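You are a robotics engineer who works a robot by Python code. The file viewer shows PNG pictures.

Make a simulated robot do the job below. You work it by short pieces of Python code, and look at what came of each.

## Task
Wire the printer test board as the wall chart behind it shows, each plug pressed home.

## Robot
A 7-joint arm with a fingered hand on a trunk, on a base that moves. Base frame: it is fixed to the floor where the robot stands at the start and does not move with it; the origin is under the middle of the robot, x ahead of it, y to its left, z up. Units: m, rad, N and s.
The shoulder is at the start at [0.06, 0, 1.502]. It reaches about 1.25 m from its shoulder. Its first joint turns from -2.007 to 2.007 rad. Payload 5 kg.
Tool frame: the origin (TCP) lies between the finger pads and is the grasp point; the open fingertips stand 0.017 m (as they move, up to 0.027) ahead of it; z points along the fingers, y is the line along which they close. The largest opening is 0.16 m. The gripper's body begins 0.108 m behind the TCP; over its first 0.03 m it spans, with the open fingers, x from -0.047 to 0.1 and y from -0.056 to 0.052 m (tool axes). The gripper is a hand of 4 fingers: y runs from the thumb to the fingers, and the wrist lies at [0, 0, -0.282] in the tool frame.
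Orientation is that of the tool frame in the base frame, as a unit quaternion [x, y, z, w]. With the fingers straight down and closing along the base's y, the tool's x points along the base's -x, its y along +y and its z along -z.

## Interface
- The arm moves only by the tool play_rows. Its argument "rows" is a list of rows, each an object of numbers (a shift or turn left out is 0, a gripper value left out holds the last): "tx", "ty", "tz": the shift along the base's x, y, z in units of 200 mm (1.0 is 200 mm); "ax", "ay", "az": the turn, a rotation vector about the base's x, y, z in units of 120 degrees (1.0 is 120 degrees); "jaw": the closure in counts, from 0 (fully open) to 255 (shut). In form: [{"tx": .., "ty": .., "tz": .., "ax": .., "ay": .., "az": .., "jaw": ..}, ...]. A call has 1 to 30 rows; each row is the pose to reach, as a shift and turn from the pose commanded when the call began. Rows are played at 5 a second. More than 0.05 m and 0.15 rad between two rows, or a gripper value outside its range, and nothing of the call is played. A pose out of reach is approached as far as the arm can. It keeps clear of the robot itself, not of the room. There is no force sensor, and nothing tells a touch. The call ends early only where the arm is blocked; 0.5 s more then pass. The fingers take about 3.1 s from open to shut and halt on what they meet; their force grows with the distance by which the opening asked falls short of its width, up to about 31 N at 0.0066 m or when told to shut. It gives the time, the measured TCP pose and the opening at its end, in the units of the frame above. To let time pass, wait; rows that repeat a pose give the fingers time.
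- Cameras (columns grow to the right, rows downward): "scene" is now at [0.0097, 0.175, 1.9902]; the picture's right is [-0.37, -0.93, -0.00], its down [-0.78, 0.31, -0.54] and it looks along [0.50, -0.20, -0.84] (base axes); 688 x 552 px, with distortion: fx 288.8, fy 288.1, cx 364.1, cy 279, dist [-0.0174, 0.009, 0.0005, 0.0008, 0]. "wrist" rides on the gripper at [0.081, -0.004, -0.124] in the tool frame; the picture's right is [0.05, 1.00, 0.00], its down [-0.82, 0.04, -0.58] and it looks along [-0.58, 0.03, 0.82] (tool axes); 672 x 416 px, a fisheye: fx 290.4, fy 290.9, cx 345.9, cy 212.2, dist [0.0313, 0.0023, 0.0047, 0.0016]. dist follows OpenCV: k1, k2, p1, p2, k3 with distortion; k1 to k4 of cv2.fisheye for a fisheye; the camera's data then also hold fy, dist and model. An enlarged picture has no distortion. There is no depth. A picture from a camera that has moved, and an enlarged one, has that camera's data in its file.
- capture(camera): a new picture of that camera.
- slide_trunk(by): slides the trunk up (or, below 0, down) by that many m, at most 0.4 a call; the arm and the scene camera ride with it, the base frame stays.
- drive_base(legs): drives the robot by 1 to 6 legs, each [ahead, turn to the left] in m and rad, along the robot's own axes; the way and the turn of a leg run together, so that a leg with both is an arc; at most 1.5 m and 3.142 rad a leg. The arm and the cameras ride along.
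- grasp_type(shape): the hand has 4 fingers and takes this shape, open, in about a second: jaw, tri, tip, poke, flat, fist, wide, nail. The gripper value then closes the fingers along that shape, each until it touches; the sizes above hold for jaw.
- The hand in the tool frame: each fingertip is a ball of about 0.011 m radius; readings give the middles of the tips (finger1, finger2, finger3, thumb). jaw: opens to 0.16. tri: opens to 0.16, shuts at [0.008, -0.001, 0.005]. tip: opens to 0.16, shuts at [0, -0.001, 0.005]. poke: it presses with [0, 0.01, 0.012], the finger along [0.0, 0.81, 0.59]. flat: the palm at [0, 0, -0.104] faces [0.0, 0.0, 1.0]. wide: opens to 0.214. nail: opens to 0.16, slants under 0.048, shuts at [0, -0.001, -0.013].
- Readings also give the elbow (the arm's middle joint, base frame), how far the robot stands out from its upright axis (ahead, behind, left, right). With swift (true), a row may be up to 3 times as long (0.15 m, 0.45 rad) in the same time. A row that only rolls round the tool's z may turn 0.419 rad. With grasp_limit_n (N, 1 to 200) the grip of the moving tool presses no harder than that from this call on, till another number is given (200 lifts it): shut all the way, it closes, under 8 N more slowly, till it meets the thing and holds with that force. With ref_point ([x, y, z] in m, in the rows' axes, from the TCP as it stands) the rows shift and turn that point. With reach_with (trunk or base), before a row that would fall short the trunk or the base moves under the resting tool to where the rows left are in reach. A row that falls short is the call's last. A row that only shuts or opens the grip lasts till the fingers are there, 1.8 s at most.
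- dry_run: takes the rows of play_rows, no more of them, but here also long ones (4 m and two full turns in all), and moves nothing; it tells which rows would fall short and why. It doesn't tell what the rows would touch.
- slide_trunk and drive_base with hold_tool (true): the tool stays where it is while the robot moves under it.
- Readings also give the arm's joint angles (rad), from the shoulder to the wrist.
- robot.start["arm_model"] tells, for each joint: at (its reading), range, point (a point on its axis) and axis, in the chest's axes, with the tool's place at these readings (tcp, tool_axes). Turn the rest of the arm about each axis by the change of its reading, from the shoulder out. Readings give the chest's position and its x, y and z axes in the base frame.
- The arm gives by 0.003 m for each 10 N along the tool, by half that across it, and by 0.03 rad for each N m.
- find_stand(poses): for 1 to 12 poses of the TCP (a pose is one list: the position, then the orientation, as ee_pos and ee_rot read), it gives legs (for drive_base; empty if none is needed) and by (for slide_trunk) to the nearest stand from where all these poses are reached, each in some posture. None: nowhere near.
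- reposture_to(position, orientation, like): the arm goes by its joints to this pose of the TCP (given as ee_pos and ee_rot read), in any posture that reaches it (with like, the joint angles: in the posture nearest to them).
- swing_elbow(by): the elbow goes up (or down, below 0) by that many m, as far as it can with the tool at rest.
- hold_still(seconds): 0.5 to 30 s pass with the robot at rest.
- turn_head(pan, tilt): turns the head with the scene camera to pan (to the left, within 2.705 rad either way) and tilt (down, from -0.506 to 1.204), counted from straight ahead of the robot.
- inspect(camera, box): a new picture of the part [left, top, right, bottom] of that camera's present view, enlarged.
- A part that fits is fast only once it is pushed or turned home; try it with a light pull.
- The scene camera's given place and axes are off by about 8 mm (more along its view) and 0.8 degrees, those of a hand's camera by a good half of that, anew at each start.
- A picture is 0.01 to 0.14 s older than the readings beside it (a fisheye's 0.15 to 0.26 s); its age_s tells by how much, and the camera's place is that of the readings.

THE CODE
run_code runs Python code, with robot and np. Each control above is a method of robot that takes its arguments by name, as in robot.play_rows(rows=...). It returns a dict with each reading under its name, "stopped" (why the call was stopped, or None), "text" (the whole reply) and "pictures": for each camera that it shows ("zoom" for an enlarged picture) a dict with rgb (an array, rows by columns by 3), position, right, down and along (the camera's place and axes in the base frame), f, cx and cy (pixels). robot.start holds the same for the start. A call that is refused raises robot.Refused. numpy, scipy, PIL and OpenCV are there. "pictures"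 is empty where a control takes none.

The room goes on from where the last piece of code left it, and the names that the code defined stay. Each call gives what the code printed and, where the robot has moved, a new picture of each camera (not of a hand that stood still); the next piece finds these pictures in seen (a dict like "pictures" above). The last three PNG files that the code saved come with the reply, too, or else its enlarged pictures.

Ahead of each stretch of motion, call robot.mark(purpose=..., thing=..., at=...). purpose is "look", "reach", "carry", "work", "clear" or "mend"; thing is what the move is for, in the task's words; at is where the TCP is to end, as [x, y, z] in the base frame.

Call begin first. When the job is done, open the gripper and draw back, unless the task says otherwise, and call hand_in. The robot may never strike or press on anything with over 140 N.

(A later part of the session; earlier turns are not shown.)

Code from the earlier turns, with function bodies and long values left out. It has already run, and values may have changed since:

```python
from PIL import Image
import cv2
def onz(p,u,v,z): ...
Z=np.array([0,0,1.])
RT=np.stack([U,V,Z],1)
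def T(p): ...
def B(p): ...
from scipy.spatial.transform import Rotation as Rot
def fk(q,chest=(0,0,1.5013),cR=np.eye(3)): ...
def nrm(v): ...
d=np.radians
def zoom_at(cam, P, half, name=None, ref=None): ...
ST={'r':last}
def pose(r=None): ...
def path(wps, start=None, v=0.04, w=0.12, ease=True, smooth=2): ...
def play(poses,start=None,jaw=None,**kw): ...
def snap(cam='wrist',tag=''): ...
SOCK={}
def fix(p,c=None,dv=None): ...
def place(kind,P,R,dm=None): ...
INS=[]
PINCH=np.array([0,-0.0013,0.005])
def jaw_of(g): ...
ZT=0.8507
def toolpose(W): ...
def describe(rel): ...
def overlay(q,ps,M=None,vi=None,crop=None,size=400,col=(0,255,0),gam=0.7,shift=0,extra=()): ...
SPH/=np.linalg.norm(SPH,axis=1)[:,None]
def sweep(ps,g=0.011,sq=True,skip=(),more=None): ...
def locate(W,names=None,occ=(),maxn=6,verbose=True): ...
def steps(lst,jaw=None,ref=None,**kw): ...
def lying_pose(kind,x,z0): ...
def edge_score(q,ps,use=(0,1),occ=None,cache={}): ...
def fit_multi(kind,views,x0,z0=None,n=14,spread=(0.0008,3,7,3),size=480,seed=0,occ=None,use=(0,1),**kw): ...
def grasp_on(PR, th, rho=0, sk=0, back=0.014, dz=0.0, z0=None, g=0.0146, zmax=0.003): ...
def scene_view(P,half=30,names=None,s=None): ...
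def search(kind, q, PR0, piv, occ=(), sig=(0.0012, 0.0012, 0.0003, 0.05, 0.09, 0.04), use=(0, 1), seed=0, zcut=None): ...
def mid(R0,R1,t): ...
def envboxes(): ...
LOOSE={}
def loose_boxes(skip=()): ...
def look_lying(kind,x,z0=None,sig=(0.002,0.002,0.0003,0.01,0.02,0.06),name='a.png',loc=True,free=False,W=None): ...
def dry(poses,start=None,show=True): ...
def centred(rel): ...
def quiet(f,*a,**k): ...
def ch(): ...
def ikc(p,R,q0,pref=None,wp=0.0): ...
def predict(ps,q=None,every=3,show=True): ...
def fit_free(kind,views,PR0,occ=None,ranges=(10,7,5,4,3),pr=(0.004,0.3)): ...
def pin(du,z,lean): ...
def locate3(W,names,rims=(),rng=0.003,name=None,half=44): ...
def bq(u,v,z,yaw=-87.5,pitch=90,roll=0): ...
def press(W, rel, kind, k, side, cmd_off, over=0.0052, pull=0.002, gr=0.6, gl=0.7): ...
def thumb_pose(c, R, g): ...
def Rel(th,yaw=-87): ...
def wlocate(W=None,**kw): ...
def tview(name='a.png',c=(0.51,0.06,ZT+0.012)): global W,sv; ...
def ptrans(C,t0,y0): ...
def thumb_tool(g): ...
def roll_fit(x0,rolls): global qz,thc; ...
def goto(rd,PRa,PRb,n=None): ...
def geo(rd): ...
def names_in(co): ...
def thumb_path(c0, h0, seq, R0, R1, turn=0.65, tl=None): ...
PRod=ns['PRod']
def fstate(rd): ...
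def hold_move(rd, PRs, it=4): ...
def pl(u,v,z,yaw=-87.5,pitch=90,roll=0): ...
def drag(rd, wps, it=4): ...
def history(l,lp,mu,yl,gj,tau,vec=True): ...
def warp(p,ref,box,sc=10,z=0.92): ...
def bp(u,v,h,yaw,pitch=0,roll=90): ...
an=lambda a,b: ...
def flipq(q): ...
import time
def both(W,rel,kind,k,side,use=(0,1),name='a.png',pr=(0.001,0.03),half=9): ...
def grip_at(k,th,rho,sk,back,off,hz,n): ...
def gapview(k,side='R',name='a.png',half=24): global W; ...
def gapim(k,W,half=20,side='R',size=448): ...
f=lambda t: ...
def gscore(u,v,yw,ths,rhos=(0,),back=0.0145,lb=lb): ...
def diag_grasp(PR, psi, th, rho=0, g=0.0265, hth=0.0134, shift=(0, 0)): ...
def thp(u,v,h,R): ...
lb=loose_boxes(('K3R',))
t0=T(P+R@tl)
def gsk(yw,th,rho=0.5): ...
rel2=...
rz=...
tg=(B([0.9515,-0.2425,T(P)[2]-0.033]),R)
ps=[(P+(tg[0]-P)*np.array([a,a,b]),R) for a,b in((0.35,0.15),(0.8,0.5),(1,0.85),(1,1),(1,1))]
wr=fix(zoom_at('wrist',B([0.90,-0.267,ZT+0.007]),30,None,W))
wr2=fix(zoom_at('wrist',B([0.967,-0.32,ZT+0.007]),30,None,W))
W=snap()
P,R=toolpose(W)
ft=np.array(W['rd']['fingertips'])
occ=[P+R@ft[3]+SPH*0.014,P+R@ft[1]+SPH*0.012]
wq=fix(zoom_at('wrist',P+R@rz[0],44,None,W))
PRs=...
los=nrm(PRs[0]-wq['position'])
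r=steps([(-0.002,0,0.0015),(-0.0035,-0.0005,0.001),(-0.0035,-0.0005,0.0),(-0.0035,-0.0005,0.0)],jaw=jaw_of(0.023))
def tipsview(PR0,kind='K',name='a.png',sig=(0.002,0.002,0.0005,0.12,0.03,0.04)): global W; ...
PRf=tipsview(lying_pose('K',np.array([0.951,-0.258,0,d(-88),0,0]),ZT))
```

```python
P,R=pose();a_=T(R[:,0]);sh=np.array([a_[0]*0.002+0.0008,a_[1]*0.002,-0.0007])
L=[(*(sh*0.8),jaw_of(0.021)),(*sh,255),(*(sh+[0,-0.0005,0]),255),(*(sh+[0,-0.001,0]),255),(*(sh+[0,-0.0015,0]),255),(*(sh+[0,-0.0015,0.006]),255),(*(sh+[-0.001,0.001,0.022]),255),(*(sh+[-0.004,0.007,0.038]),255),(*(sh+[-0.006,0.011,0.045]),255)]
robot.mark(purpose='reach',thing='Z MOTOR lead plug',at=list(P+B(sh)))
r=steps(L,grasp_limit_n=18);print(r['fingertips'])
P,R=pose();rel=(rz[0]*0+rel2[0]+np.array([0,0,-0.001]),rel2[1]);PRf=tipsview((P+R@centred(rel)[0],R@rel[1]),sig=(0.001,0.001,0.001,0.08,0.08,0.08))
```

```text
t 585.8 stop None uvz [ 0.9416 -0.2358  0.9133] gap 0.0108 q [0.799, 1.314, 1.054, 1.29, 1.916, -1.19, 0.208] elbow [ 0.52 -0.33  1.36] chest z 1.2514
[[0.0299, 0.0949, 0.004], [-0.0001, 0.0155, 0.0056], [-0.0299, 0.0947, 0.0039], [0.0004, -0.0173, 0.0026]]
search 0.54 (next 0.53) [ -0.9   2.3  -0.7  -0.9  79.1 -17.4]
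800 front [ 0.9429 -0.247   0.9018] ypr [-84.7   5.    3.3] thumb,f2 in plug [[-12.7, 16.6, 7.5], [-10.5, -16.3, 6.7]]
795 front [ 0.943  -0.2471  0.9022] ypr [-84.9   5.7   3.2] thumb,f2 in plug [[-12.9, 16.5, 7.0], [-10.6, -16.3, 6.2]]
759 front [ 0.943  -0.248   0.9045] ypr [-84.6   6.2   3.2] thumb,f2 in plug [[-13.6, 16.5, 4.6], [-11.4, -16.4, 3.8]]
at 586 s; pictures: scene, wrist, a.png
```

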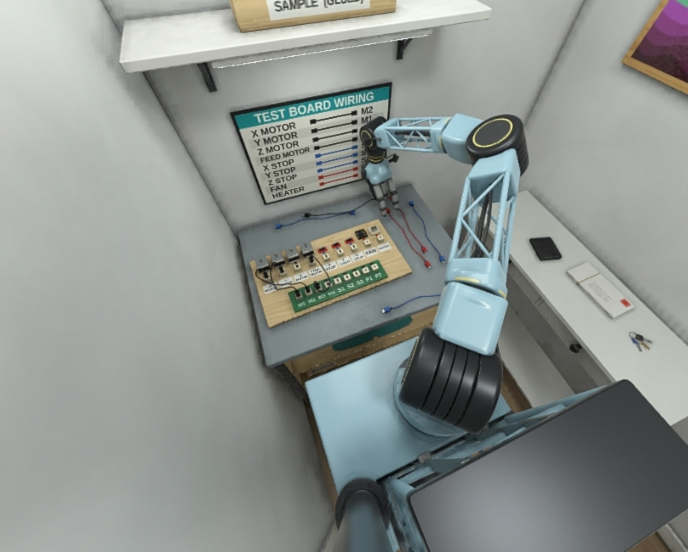

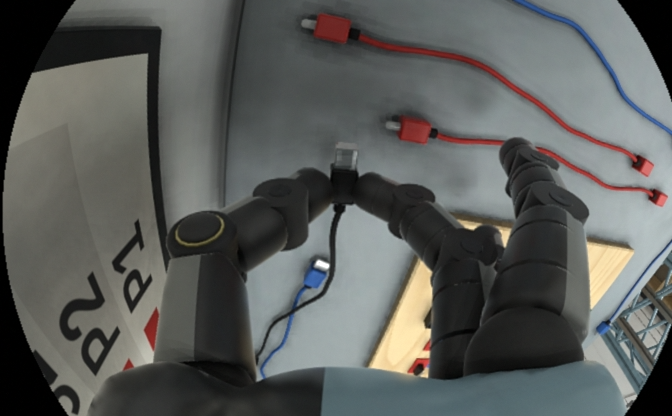

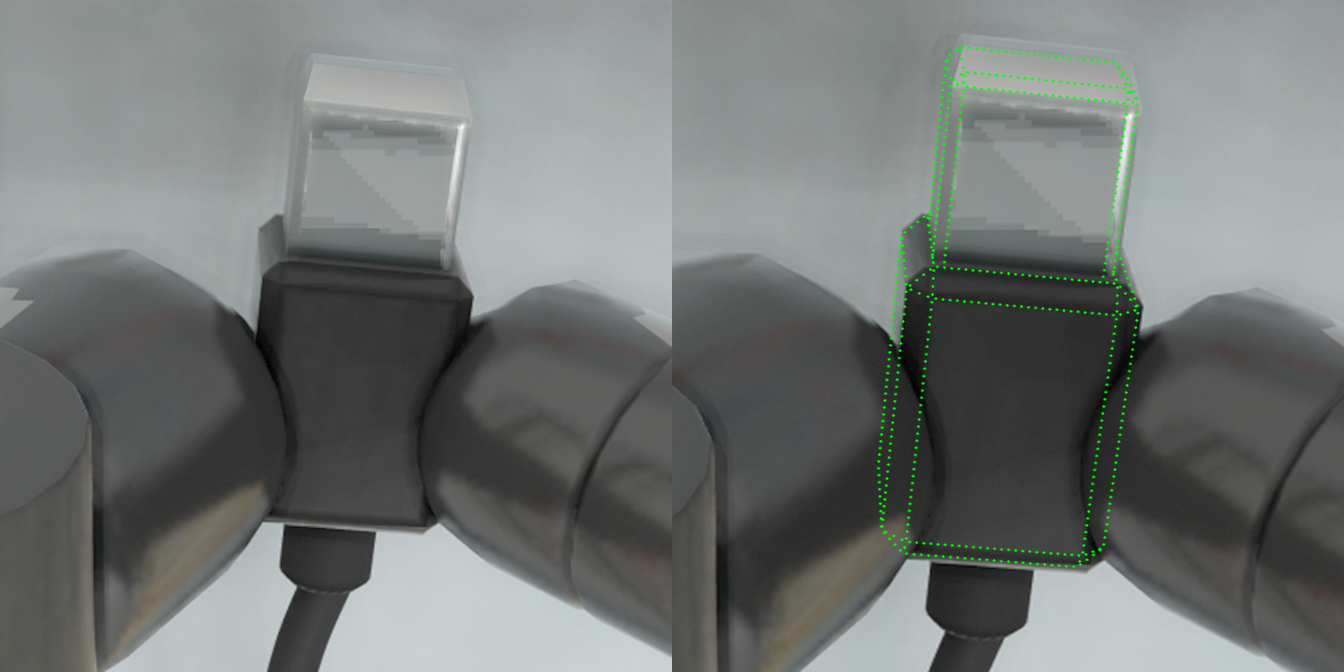

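```python
P,R=toolpose(W);rel=(R.T@(PRf[0]-P),R.T@PRf[1]);describe(rel)
for k in('K3R','K3L'): LOOSE.pop(k,None)
w=[bq(0.935,-0.19,0.985,-70,-20),bq(0.905,-0.10,1.11,-52,-42),bq(0.865,-0.045,1.215,-45,-52),bq(0.77,-0.03,1.245,-50,-50),bq(0.63,-0.01,1.25,-70,-45),bq(0.505,0.03,1.225,-88,-38)]
ps=path(w,v=0.04);q2=predict(ps);sweep(ps,0.011,True);print(len(ps),dry(ps))
def shelf(ps,q=None):
    qq=np.array(ST['r']['joint angles'] if q is None else q,float);m=1;c,cR=ch();mw=1
    for p,R in ps:
        qq,e,el=ikc(p,R,qq);pts=T(fk(qq,c,cR)[2]);X=np.array([pts[3]+(pts[5]-pts[3])*t for t in np.linspace(0,1,12)]+[T(p+R@np.array([0.081,0,-0.124]))]);rad=np.r_[0.11,np.linspace(0.09,0.06,11),0.03]
        q_=np.maximum(np.array([0.81,-0.45,1.44])-X,0);q_[:,1]=0;m=min(m,(np.linalg.norm(q_+0*X,axis=1)-rad).min());mw=min(mw,(0.371-X[:,1]-rad).min())
    print('  shelf (with 5 cm for brackets) %.3f  left wall %.3f'%(m,mw))
shelf(ps)
sB=quiet(scene_view,B([0.48,-0.2,ZT]),60);Image.fromarray(sB['rgb']).save('a.png')
```

```text
theta 80.8 rho 4.0 skew -3.8  pinch in plug mm [-11.7   0.5   6.2] tip in tool [21.61  0.3  14.79]
0 [ 0.78  1.29  1.04  1.32  1.89 -1.19  0.23] [ 0.52 -0.32  1.37] 
3 [ 0.67  1.14  0.96  1.5   1.7  -1.23  0.36] [ 0.54 -0.26  1.44] 
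6 [ 0.59  0.98  0.93  1.72  1.5  -1.28  0.5 ] [ 0.53 -0.21  1.51] 
9 [ 0.52  0.81  0.95  1.94  1.35 -1.35  0.6 ] [ 0.5  -0.16  1.58] 
12 [ 0.52  0.64  1.02  2.08  1.37 -1.41  0.63] [ 0.44 -0.12  1.64] 
15 [ 0.55  0.49  1.14  2.21  1.65 -1.48  0.74] [ 0.38 -0.1   1.68] 
18 [ 0.53  0.4   1.21  2.25  2.01 -1.58  0.91] [ 0.35 -0.07  1.71] 
21 [ 0.51  0.36  1.26  2.3   2.32 -1.57  1.11] [ 0.33 -0.05  1.71] 
22 [ 0.5   0.35  1.26  2.3   2.35 -1.57  1.14] [ 0.33 -0.05  1.72] 
  elbow max v -0.05 max u 0.54  min q6 -1.58  q7 0.23..1.14  q5 1.34..2.35
  min clearance [((24.1, 'thpip', 'backwall'), 0), ((27.7, 'thpip', 'backwall'), 1), ((32.2, 'thpip', 'backwall'), 2)]
23 True
  shelf (with 5 cm for brackets) 0.050  left wall 0.058
at 586 s; pictures: scene, wrist, a.png
```

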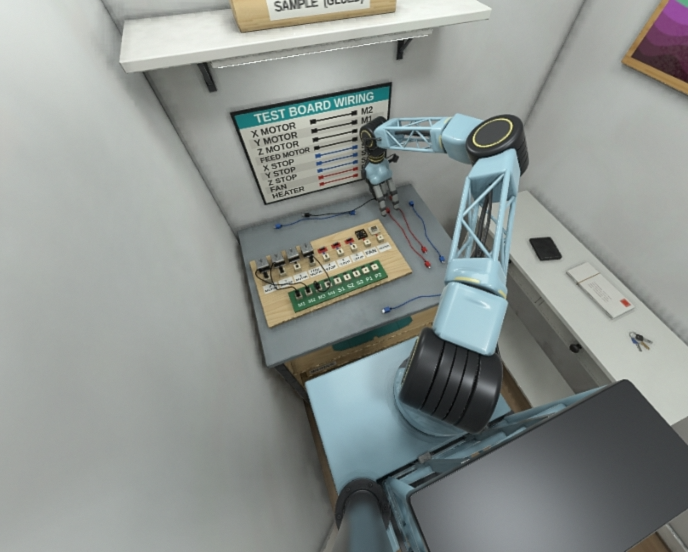

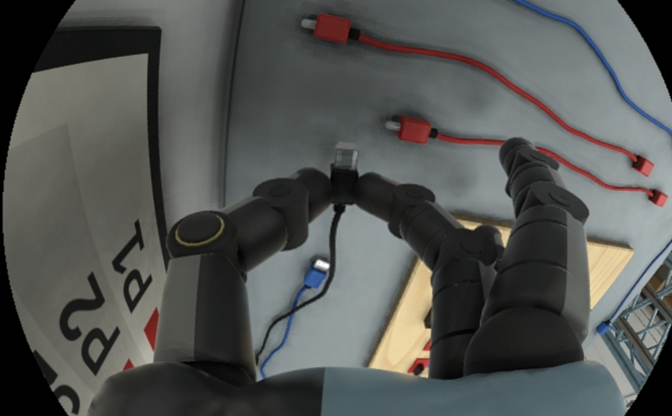

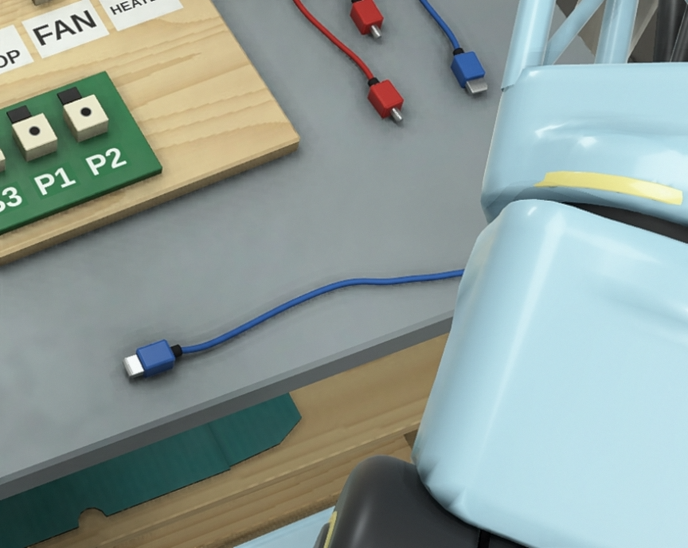

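```python
ps=path(w[:3]+[bq(0.84,-0.04,1.228,-46,-52)],v=0.04)
robot.mark(purpose='carry',thing='Z MOTOR lead, to the front strip',at=list(bq(0.503,-0.275,ZT+0.008,-90,0)[0]))
if dry(ps): r=play(ps,None,255);print(r['fingertips'])
s1=quiet(scene_view,B([0.9,0.0,0.95]),70);Image.fromarray(s1['rgb']).save('a.png')
```

```text
t 589.3 stop None uvz [ 0.8282 -0.0285  1.2264] gap 0.0107 q [0.525, 0.611, 1.028, 2.103, 1.379, -1.401, 0.649] elbow [ 0.43 -0.12  1.65] chest z 1.2515
 err mm [-0.1  0.   1.2] rot [ 0.0063 -0.0009 -0.0024]
[[0.0299, 0.0949, 0.004], [-0.0001, 0.0155, 0.0056], [-0.0299, 0.0947, 0.0039], [0.0004, -0.0173, 0.0026]]
at 591 s; pictures: scene, wrist, a.png
```

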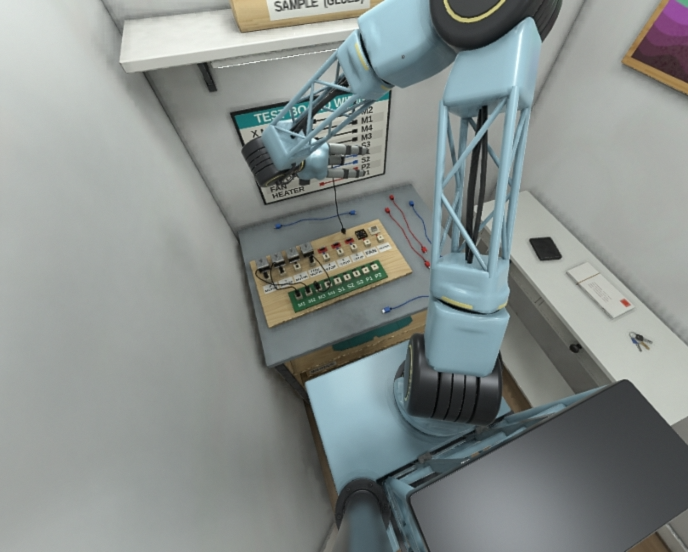

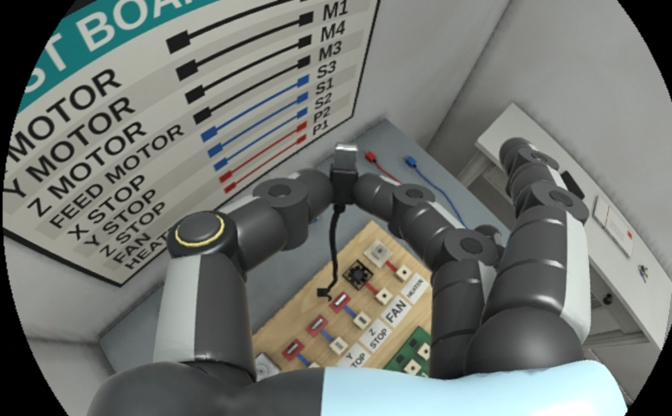

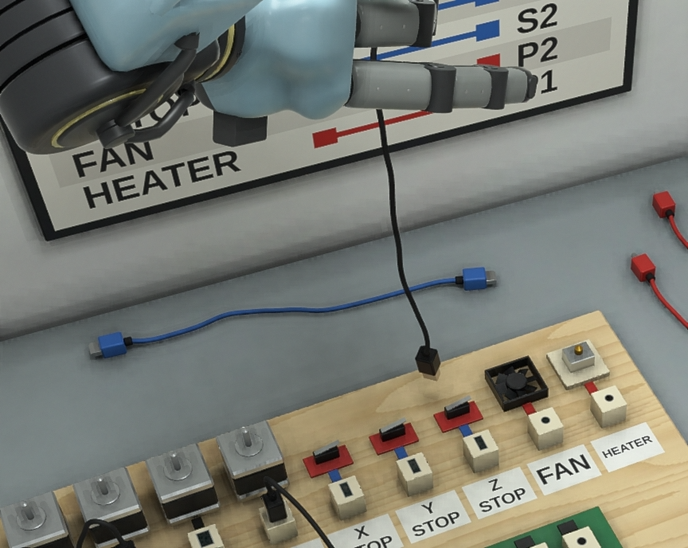

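```python
w=[bq(0.76,-0.03,1.245,-52,-50),bq(0.63,-0.01,1.25,-70,-45),bq(0.53,0.022,1.235,-85,-40),bq(0.505,0.02,1.195,-89,-37),bq(0.503,-0.02,1.16,-90,-34),bq(0.503,-0.105,1.115,-90,-27),bq(0.503,-0.20,1.03,-90,-16),bq(0.503,-0.26,0.93,-90,-6),bq(0.503,-0.274,0.88,-90,-1),bq(0.503,-0.275,ZT+0.0125,-90,0)]
ps=path(w,v=0.036);ps+=[ps[-1]];q2=predict(ps);sweep(ps,0.011,True,more=loose_boxes());shelf(ps);ok=dry(ps);print(len(ps),ok)
if ok:
    r=play(ps,None,255);print(r['fingertips'])
    s1=quiet(scene_view,B([0.5,-0.1,ZT]),65);Image.fromarray(s1['rgb']).save('b.png')
    P,R=pose();PRf=tipsview((P+R@rel[0],R@rel[1]),sig=(0.001,0.001,0.001,0.05,0.08,0.05));locate(W)
```

```text
0 [ 0.53  0.59  1.04  2.12  1.42 -1.41  0.66] [ 0.43 -0.12  1.65] 
3 [ 0.54  0.48  1.14  2.21  1.69 -1.5   0.77] [ 0.38 -0.09  1.69] 
6 [ 0.52  0.4   1.2   2.25  2.02 -1.58  0.92] [ 0.35 -0.07  1.71] 
9 [ 0.5   0.36  1.23  2.3   2.3  -1.57  1.12] [ 0.34 -0.05  1.71] 
12 [ 0.64  0.4   1.19  2.43  2.22 -1.34  1.16] [ 0.34 -0.09  1.71] 
15 [ 0.93  0.39  1.15  2.52  2.05 -1.09  1.02] [ 0.31 -0.14  1.71] 
18 [ 1.1   0.53  1.01  2.52  1.82 -0.91  0.95] [ 0.31 -0.22  1.67] 
21 [ 1.19  0.74  0.85  2.45  1.61 -0.79  0.89] [ 0.31 -0.32  1.6 ] 
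24 [ 1.22  0.89  0.76  2.38  1.52 -0.73  0.84] [ 0.32 -0.37  1.54] 
25 [ 1.22  0.89  0.76  2.38  1.52 -0.73  0.84] [ 0.32 -0.37  1.54] 
  elbow max v -0.05 max u 0.43  min q6 -1.60  q7 0.66..1.20  q5 1.42..2.31
  min clearance [((5.6, 'thtip', 'table'), 24), ((5.6, 'thtip', 'table'), 25), ((16.0, 'thtip', 'table'), 23)]
  shelf (with 5 cm for brackets) 0.055  left wall 0.058
26 True
t 599.4 stop None uvz [ 0.5015 -0.2621  0.8729] gap 0.0104 q [1.237, 0.915, 0.773, 2.381, 1.494, -0.749, 0.852] elbow [ 0.32 -0.38  1.53] chest z 1.2529
 err mm [-1.   0.5 -1.5] rot [-0.0029 -0.0038  0.0037]
[[0.0299, 0.0949, 0.004], [-0.0001, 0.0139, 0.0058], [-0.0299, 0.0947, 0.0039], [0.0004, -0.0173, 0.0026]]
search 0.61 (next 0.58) [  0.9   0.    1.2  10.9 243.2   3.1]
672 front [ 0.502  -0.273   0.8581] ypr [-89.2  13.5   0.8] thumb,f2 in plug [[-12.1, 16.5, 8.9], [-10.1, -14.8, 8.7]]
672 front [ 0.502  -0.273   0.8581] ypr [-89.2  13.6   0.8] thumb,f2 in plug [[-12.1, 16.5, 8.9], [-10.1, -14.8, 8.6]]
662 front [ 0.5021 -0.2733  0.8598] ypr [-88.9  15.9   0.7] thumb,f2 in plug [[-12.1, 16.4, 6.8], [-10.3, -14.9, 6.5]]
cam  HEAT:17/0.21 FAN:7/0.11 dv [ 0.09  0.18  0.12 -0.4   0.07 -0.  ] sd [0.76 0.52 0.57]
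at 599 s; pictures: scene, wrist, b.png, a.png
```

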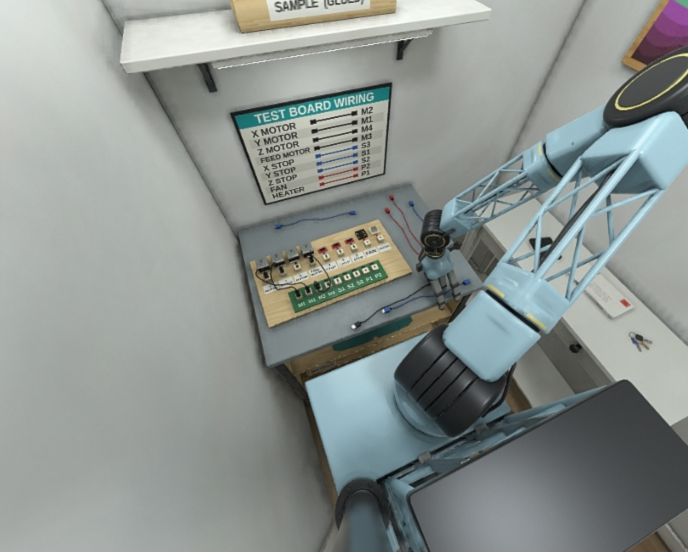

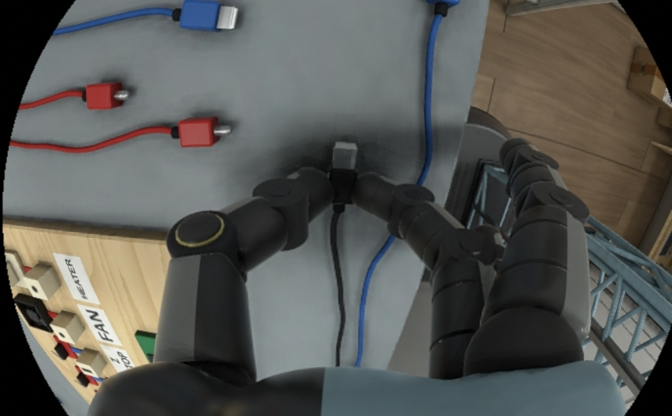

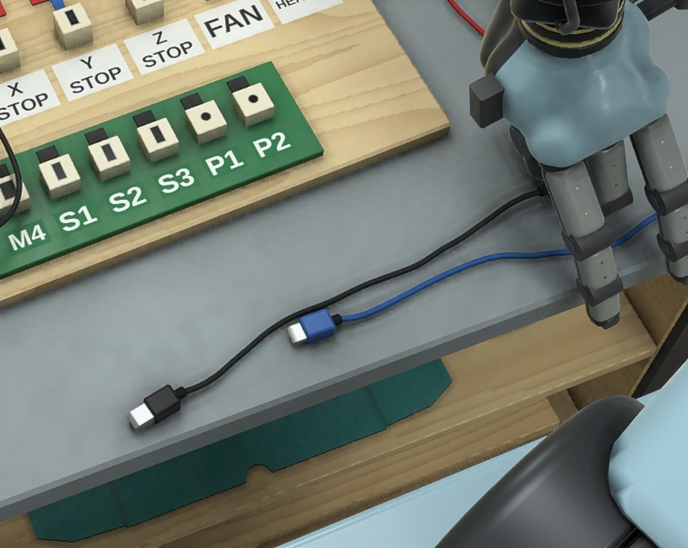

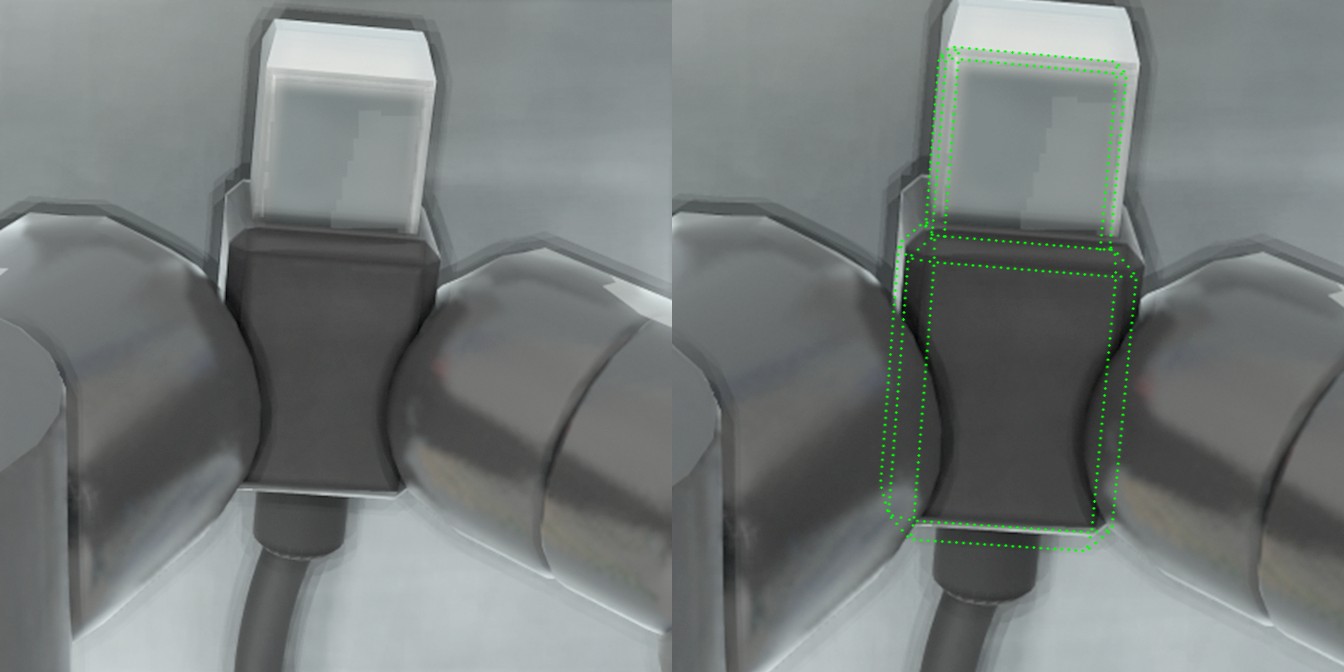

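```python
c0_=T(onz(s1,148,410,ZT+0.012));print(c0_)
sf=quiet(scene_view,B([c0_[0],c0_[1]-0.005,ZT+0.007]),7);ims=[]
for roll in(0,90):
    x_,PR_,im=fit_multi('K',[sf],[c0_[0],c0_[1],0,d(108),0,d(roll)],spread=(0.0015,5,2,3),n=8);ims.append(im)
Image.fromarray(np.hstack(ims+[cv2.resize(sf['rgb'],(600,480))])).save('a.png')
```

```text
[0.4543 0.0568 0.8627]
scores [(490, [102.0, 1.0, -2.0]), (485, [101.0, 3.0, -1.0]), (482, [101.0, 3.0, -0.0]), (470, [102.0, 0.0, -2.0])]
front [0.4543 0.0581 0.858 ] yaw,pitch,roll [101.6   0.8  -1.9] lift 0.0
scores [(484, [100.0, -3.0, 91.0]), (471, [99.0, -1.0, 91.0]), (397, [100.0, -4.0, 90.0]), (352, [107.0, -0.0, 89.0])]
front [0.4547 0.0569 0.8592] yaw,pitch,roll [100.   -3.1  91.1] lift 0.0
at 599 s; pictures: a.png
```

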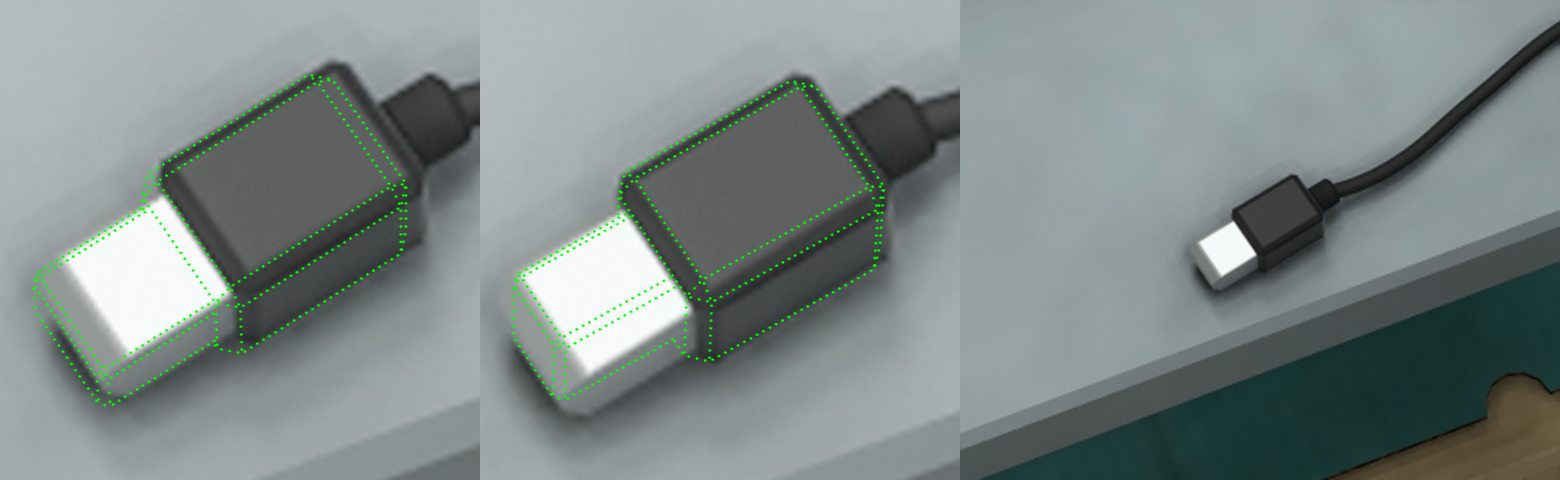

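```python
P,R=pose();xs=np.array([0.502,-0.2735,0,d(-89),0,0]);PRs=lying_pose('K',xs,ZT)
gE=grasp_on(PRs,d(35),d(0.5),0,back=0.0155)
dn=[(P-Z*0.002,R),(P-Z*0.0035,R),(P-Z*0.0032,R)]
piv=path([((P+gE[0])/2+Z*0.002,mid(R,gE[1],0.45)),(gE[0]+Z*0.009,gE[1])],dn[-1],w=0.13);ps=dn+piv+[piv[-1]]
sweep(ps[4:],0.026,False,more=loose_boxes());q2=predict(ps);ok=dry(ps);print(len(ps),ok)
if ok:
    robot.mark(purpose='reach',thing='Z MOTOR lead plug: low pinch for M4',at=list(gE[0]))
    r=play(ps,None,[255,jaw_of(0.02)]+[jaw_of(0.026)]*(len(ps)-2))
    W,x2,PR=look_lying('K',xs,sig=(0.002,0.002,0.0005,0.08,0.02,0.04))
```

```text
pinch over axis mm 5.4, finger3 over table mm -11.3, hand elevation 35
  min clearance [((1.4, 'thtip', 'table'), 0), ((2.3, 'thtip', 'table'), 1), ((3.4, 'thtip', 'table'), 2)]
0 [ 1.23  0.92  0.77  2.38  1.49 -0.75  0.86] [ 0.32 -0.38  1.53] 
3 [ 1.21  0.92  0.76  2.39  1.43 -0.79  0.94] [ 0.33 -0.38  1.53] 
6 [ 1.    0.99  0.71  2.47  1.19 -1.13  1.36] [ 0.41 -0.35  1.5 ] 
9 [ 0.76  1.11  0.61  2.46  1.17 -1.48  1.63] [ 0.5  -0.3   1.44] 
12 [ 0.69  1.16  0.58  2.44  1.19 -1.59  1.71] [ 0.53 -0.28  1.42] 
  elbow max v -0.28 max u 0.53  min q6 -1.59  q7 0.86..1.71  q5 1.16..1.49
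13 True
t 602.7 stop None uvz [ 0.5013 -0.2543  0.8752] gap 0.0244 q [0.675, 1.152, 0.564, 2.443, 1.194, -1.573, 1.716] elbow [ 0.53 -0.27  1.42] chest z 1.2537
 err mm [ 0.7 -0.5  0. ] rot [ 0.0011  0.0025 -0.0037]
cam  dv [0. 0. 0. 0. 0. 0.] sd [1. 1. 1.]
search 0.71 (next -) [ 0.7 -2.1  0.  -1.6 -1.6 28.8]
search 0.72 (next -) [ 0.  -0.  -0.1  4.7 -1.   0.1]
plug front [ 0.5043 -0.2741  0.8581] yaw,pitch,roll [-87.3  -0.1   0.2] lift mm 0.2
at 603 s; pictures: scene, wrist, a.png
```

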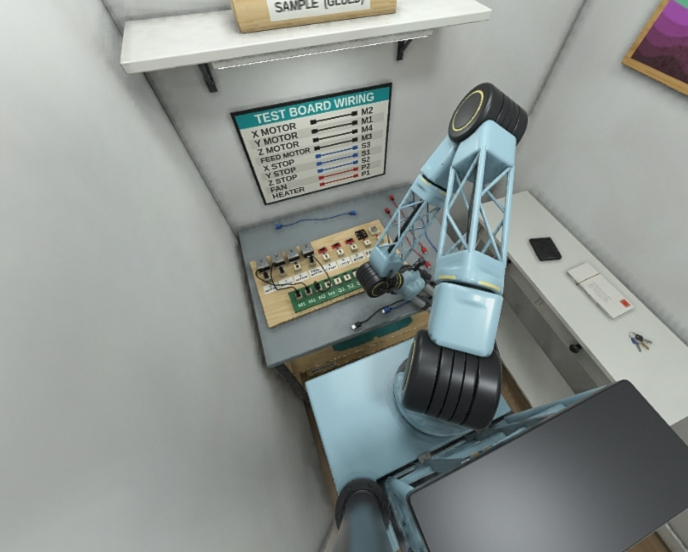

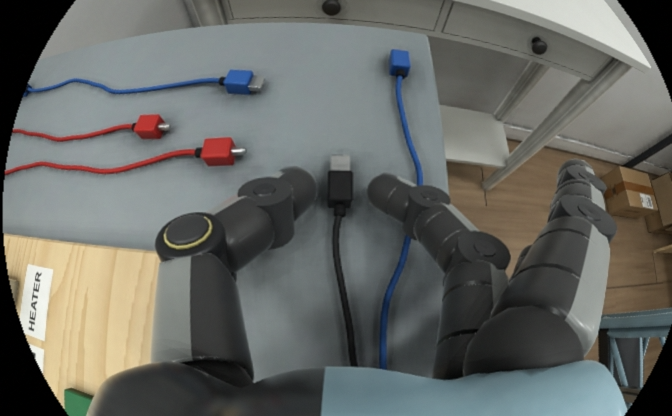

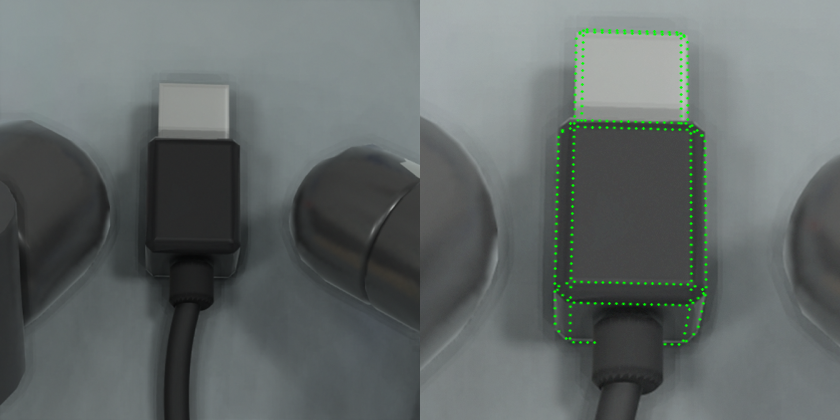

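```python
xk=x2.copy();xk[4]=0;xk[5]=0;PRk=lying_pose('K',xk,ZT);gp,gR=grasp_on(PRk,d(35),d(0),0,back=0.0155);rel=(gR.T@(PRk[0]-gp),gR.T@PRk[1])
import matplotlib;matplotlib.use('Agg');import matplotlib.pyplot as plt
def carsim(wps,l=0.1,lp=0.3,mu=0.4,yl=0.12,gj=0.8,tau=0):
    P,R=pl(*wps[0]);rd=PRod(P,R,l=l,lp=lp,mu=mu,gj=gj,boxes=envboxes());rd.yl=yl;rd.vec=True;rd.phi0=np.zeros((15,3));rd.phi0[:,0]=d(tau)/15;rd.settle(600)
    logs=[(rd.nodes().copy(),fstate(rd),rd.plug()[0])]
    for w_ in wps[1:]:
        hold_move(rd,[pl(*w_)]);rd.settle(25);logs.append((rd.nodes().copy(),fstate(rd),rd.plug()[0]))
    rd.settle(200);logs.append((rd.nodes().copy(),fstate(rd),rd.plug()[0]));return rd,logs
def showlogs(LL,name='a.png'):
    fig,ax=plt.subplots(2,len(LL),figsize=(5*len(LL),8),squeeze=False)
    for j,logs in enumerate(LL):
        for i,(X,f,p) in enumerate(logs):
            c=plt.cm.viridis(i/len(logs));lw=3 if i==len(logs)-1 else 1;X=np.r_[X,[p]]
            ax[0,j].plot(-X[:,1],X[:,0],color=c,lw=lw);ax[1,j].plot(-X[:,1],X[:,2],color=c,lw=lw)
        for k in SOCK: ax[0,j].plot(-SOCK[k][1],SOCK[k][0],'ks' if k in INS else 'rs',ms=5)
        ax[0,j].axhline(0.434,color='k');ax[0,j].axhline(0.563,color='g');ax[0,j].set_aspect('equal');ax[1,j].set_aspect('equal');ax[1,j].axhline(ZT,color='k')
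    plt.tight_layout();plt.savefig(name,dpi=80);plt.close()
car=[(0.505,0.065,1.15,70,48),(0.507,0.085,1.11,70,48),(0.51,0.15,1.05,62,48),(0.525,0.215,1.005,45,48),(0.565,0.235,0.99,5,50),(0.61,0.20,0.985,-45,56),(0.628,0.14,0.975,-78,72),(0.626,0.10,0.94,-88,88),(0.626,0.089,0.905,-88,90),(0.626,0.089,0.8874,-88,90)]
LL=[];t0=time.time()
for prm in(dict(l=0.1,yl=0.12),dict(l=0.08,yl=0.2),dict(l=0.12,yl=0.08,mu=0.6)):
    rd,logs=carsim(car,**prm);LL.append(logs);print(prm,np.round(logs[0][2],3),*[np.round(g[1],2) for g in logs[2::2]],sep='\n  ')
showlogs(LL);print(time.time()-t0)
```

```text
pinch over axis mm 5.3, finger3 over table mm -12.5, hand elevation 35
Traceback (most recent call last):
  File "code437", line 2, in <module>
    import matplotlib;matplotlib.use('Agg');import matplotlib.pyplot as plt
    ^^^^^^^^^^^^^^^^^
ModuleNotFoundError: No module named 'matplotlib'
at 603 s; pictures: none, as the robot has not moved
```

```python
def carsim(wps,l=0.1,lp=0.3,mu=0.4,yl=0.12,gj=0.8,tau=0):
    P,R=pl(*wps[0]);rd=PRod(P,R,l=l,lp=lp,mu=mu,gj=gj,boxes=envboxes());rd.yl=yl;rd.vec=True;rd.phi0=np.zeros((15,3));rd.phi0[:,0]=d(tau)/15;rd.settle(600)
    logs=[(rd.nodes().copy(),fstate(rd),rd.plug()[0])]
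    for w_ in wps[1:]:
        hold_move(rd,[pl(*w_)]);rd.settle(25);logs.append((rd.nodes().copy(),fstate(rd),rd.plug()[0]))
    rd.settle(200);logs.append((rd.nodes().copy(),fstate(rd),rd.plug()[0]));return rd,logs
def showlogs(LL,name='a.png',v0=0.36):
    out=[]
    for logs in LL:
        im=np.full((800,520,3),255,np.uint8);S_=1100
        top=lambda X:np.c_[(v0-X[:,1])*S_,(0.83-X[:,0])*S_].astype(np.int32);sd=lambda X:np.c_[(v0-X[:,1])*S_,790-(X[:,2]-ZT)*S_].astype(np.int32)
        for u_ in(0.434,0.563): cv2.line(im,(0,int((0.83-u_)*S_)),(520,int((0.83-u_)*S_)),(150,150,150),1)
        for k in SOCK: cv2.circle(im,tuple(top(SOCK[k][None])[0].tolist()),7,(0,0,0) if k in INS else (255,0,0),1)
        for i,(X,f,p) in enumerate(logs):
            t=i/max(1,len(logs)-1);c=(int(255*t),int(160*(1-abs(2*t-1))),int(255*(1-t)));X=np.r_[X,[p]]
            for g_ in(top,sd): cv2.polylines(im,[g_(X)],False,c,3 if i==len(logs)-1 else 1,cv2.LINE_AA)
        out.append(im)
    Image.fromarray(np.hstack(out)).save(name)
car=[(0.505,0.065,1.15,70,48),(0.507,0.085,1.11,70,48),(0.51,0.15,1.05,62,48),(0.525,0.215,1.005,45,48),(0.565,0.235,0.99,5,50),(0.61,0.20,0.985,-45,56),(0.628,0.14,0.975,-78,72),(0.626,0.10,0.94,-88,88),(0.626,0.089,0.905,-88,90),(0.626,0.089,0.8874,-88,90)]
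LL=[];t0=time.time()
for prm in(dict(l=0.1,yl=0.12),dict(l=0.08,yl=0.2),dict(l=0.12,yl=0.08,mu=0.6)):
    rd,logs=carsim(car,**prm);LL.append(logs);print(prm,np.round(logs[0][2],3),*[np.round(g[1],2) for g in logs[2::2]],sep='\n  ')
showlogs(LL);print(time.time()-t0)
```

```text
{'l': 0.1, 'yl': 0.12}
  [0.496 0.04  0.864]
  [ 0.49  0.03 61.33 -0.92  1.11]
  [  0.49   0.03 -23.48  -0.68  80.41]
  [  0.49   0.04 -32.57  -9.87  87.61]
  [  0.5    0.04 -21.14  -0.23  89.55]
  [  0.5    0.04 -17.49   0.11  89.4 ]
{'l': 0.08, 'yl': 0.2}
  [0.495 0.038 0.862]
  [ 0.49  0.02 65.97 -0.61  0.84]
  [  0.49   0.03 -33.98  -0.12  89.19]
  [  0.49   0.03 -42.04  -1.12  90.21]
  [  0.49   0.03 -28.95  -0.74  89.78]
  [  0.49   0.03 -26.82  -0.64  90.11]
{'l': 0.12, 'yl': 0.08, 'mu': 0.6}
  [0.496 0.039 0.867]
  [ 0.49  0.03 27.    1.32  7.45]
  [  0.49   0.03 -37.73  -0.71  69.45]
  [  0.48   0.03 -52.42 -13.72  72.63]
  [  0.49   0.03 -41.01   0.75  89.08]
  [  0.49   0.03 -38.97   1.1   89.23]
15.85530138015747
at 603 s; pictures: a.png
```

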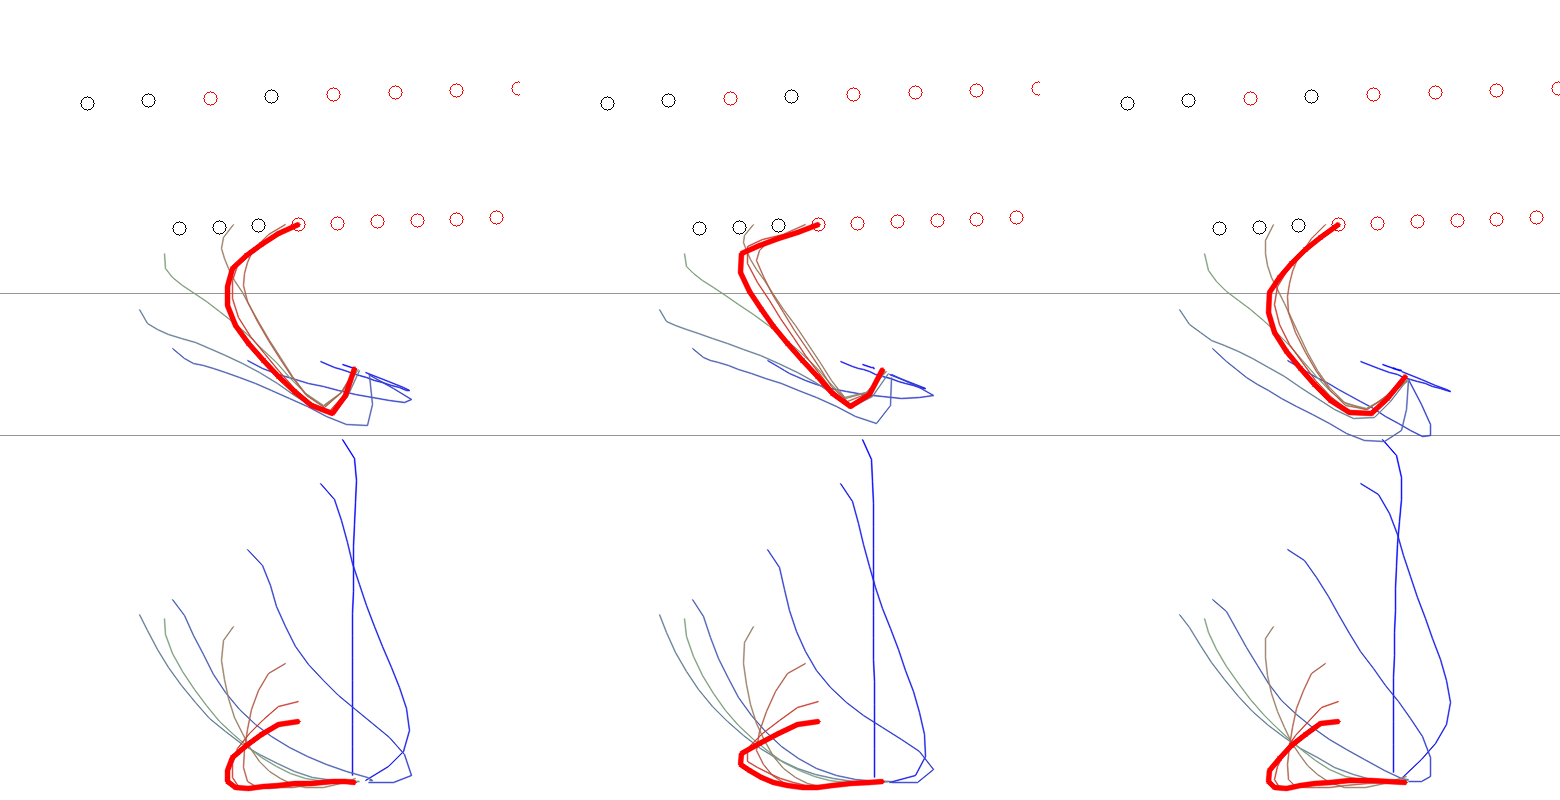

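```python
car=[(0.495,-0.005,1.175,85,35),(0.495,0.03,1.155,85,35),(0.497,0.10,1.135,85,35),(0.50,0.17,1.09,82,36),(0.508,0.225,1.03,65,42),(0.54,0.245,0.995,25,52),(0.59,0.225,0.985,-25,55),(0.622,0.175,0.985,-65,62),(0.628,0.125,0.965,-84,78),(0.626,0.10,0.935,-88,88),(0.626,0.089,0.905,-88,90),(0.626,0.089,0.8874,-88,90)]
LL=[];t0=time.time()
for prm in(dict(l=0.1,yl=0.12),dict(l=0.08,yl=0.2,tau=20),dict(l=0.13,yl=0.12,mu=0.6,tau=-20)):
    rd,logs=carsim(car,**prm);LL.append(logs);print(prm,np.round(logs[0][2],3),*[np.round(g[1],2) for g in logs[2::2]],sep='\n  ')
showlogs(LL);print(time.time()-t0)
up=[bq(0.503,-0.265,0.89,-87,2),bq(0.502,-0.22,0.99,-80,22),bq(0.50,-0.14,1.10,-55,42),bq(0.50,-0.06,1.17,-5,50),bq(0.497,-0.02,1.19,50,44)]
ps=path(up+[bq(*w_) for w_ in car],(gp,gR));q2=predict(ps,every=4);shelf(ps);sweep(ps,0.011,True);print(len(ps),dry(ps))
```

```text
{'l': 0.1, 'yl': 0.12}
  [ 0.492 -0.036  0.884]
  [ 0.49 -0.   82.47 77.09  2.41]
  [  0.49   0.02 -89.82  10.72 179.04]
  [   0.49    0.02 -105.47    1.11  179.02]
  [   0.49    0.02 -114.88    0.62  179.56]
  [   0.49    0.02 -120.62    1.97   18.98]
  [   0.5     0.02 -120.11    0.04   62.08]
{'l': 0.08, 'yl': 0.2, 'tau': 20}
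  [ 0.492 -0.035  0.882]
  [ 0.49 -0.01 57.56 75.22  6.58]
  [  0.49   0.01 -83.4   -0.62  90.51]
  [  0.48   0.01 -99.95  -0.91  90.08]
  [   0.48    0.01 -109.22   -7.83   89.34]
  [   0.48    0.01 -107.57   -1.13   90.56]
  [   0.48    0.01 -106.82   -5.79   91.13]
{'l': 0.13, 'yl': 0.12, 'mu': 0.6, 'tau': -20}
  [ 0.491 -0.05   0.887]
  [ 0.49 -0.   92.45 85.97 12.5 ]
  [  0.48   0.01 -62.3    8.46 102.01]
  [  0.47   0.01 -98.3    1.53  91.06]
  [   0.47    0.01 -103.21   -5.42   88.97]
  [  0.48   0.01 -96.53  -4.09 108.35]
  [  0.48   0.01 -91.68  -4.33 118.1 ]
16.040132761001587
0 [ 0.68  1.13  0.57  2.48  1.17 -1.56  1.71] [ 0.53 -0.28  1.44] 
4 [ 1.    0.56  0.92  2.57  1.57 -0.94  1.07] [ 0.34 -0.22  1.66] ERR 0.019
8 [ 1.75  0.45  1.68  2.57  2.13 -0.77  0.14] [ 0.16 -0.21  1.71] ERR 0.008
12 [ 1.81  0.68  1.95  2.55  2.21 -1.   -0.27] [ 0.12 -0.3   1.65] 
16 [ 1.71  0.83  2.01  2.49  2.27 -1.16 -0.67] [ 0.14 -0.36  1.6 ] 
20 [ 1.65  0.99  2.08  2.5   2.24 -1.24 -1.03] [ 0.16 -0.41  1.55] 
24 [ 1.58  1.14  2.11  2.49  2.22 -1.33 -1.43] [ 0.19 -0.44  1.48] 
28 [ 1.51  1.35  2.09  2.46  2.21 -1.41 -1.86] [ 0.22 -0.48  1.38] 
32 [ 1.27  1.33  1.97  2.52  2.1  -1.26 -1.76] [ 0.33 -0.45  1.39] 
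36 [ 0.85  1.18  1.67  2.55  1.75 -1.06 -1.08] [ 0.49 -0.32  1.45] 
40 [ 0.63  1.12  1.51  2.46  1.7  -1.1  -0.53] [ 0.54 -0.23  1.47] 
44 [ 0.53  1.09  1.42  2.36  1.78 -1.13 -0.14] [ 0.56 -0.19  1.48] 
48 [ 0.53  1.07  1.37  2.29  1.83 -1.11  0.23] [ 0.56 -0.18  1.48] 
52 [ 0.57  1.05  1.33  2.24  1.89 -1.06  0.56] [ 0.54 -0.2   1.49] 
56 [ 0.68  1.04  1.31  2.22  1.97 -0.98  0.85] [ 0.52 -0.24  1.5 ] 
60 [ 0.97  1.15  1.3   2.26  2.01 -0.78  0.92] [ 0.45 -0.35  1.45] 
64 [ 1.14  1.39  1.18  2.23  1.96 -0.67  0.73] [ 0.4  -0.43  1.33] 
  elbow max v -0.15 max u 0.56  min q6 -1.56  q7 -1.97..1.71  q5 1.17..2.27
  shelf (with 5 cm for brackets) 0.142  left wall 0.064
  min clearance [((5.0, 'thtip', 'M4'), 64), ((9.6, 'f3dip', 'table'), 0), ((16.3, 'thtip', 'M4'), 63)]
  DRY: would fall short: row 2, 3, 4, 5, 6, 7, 8, 9, 10, 11, 12, 13, 14, 15, 16 (row 2: joint 4 at its end (1 is at the shoulder); short by 0.095 m and 0.314 rad; another posture of the arm reaches the last 
65 False
at 603 s; pictures: scene, wrist, a.png
```

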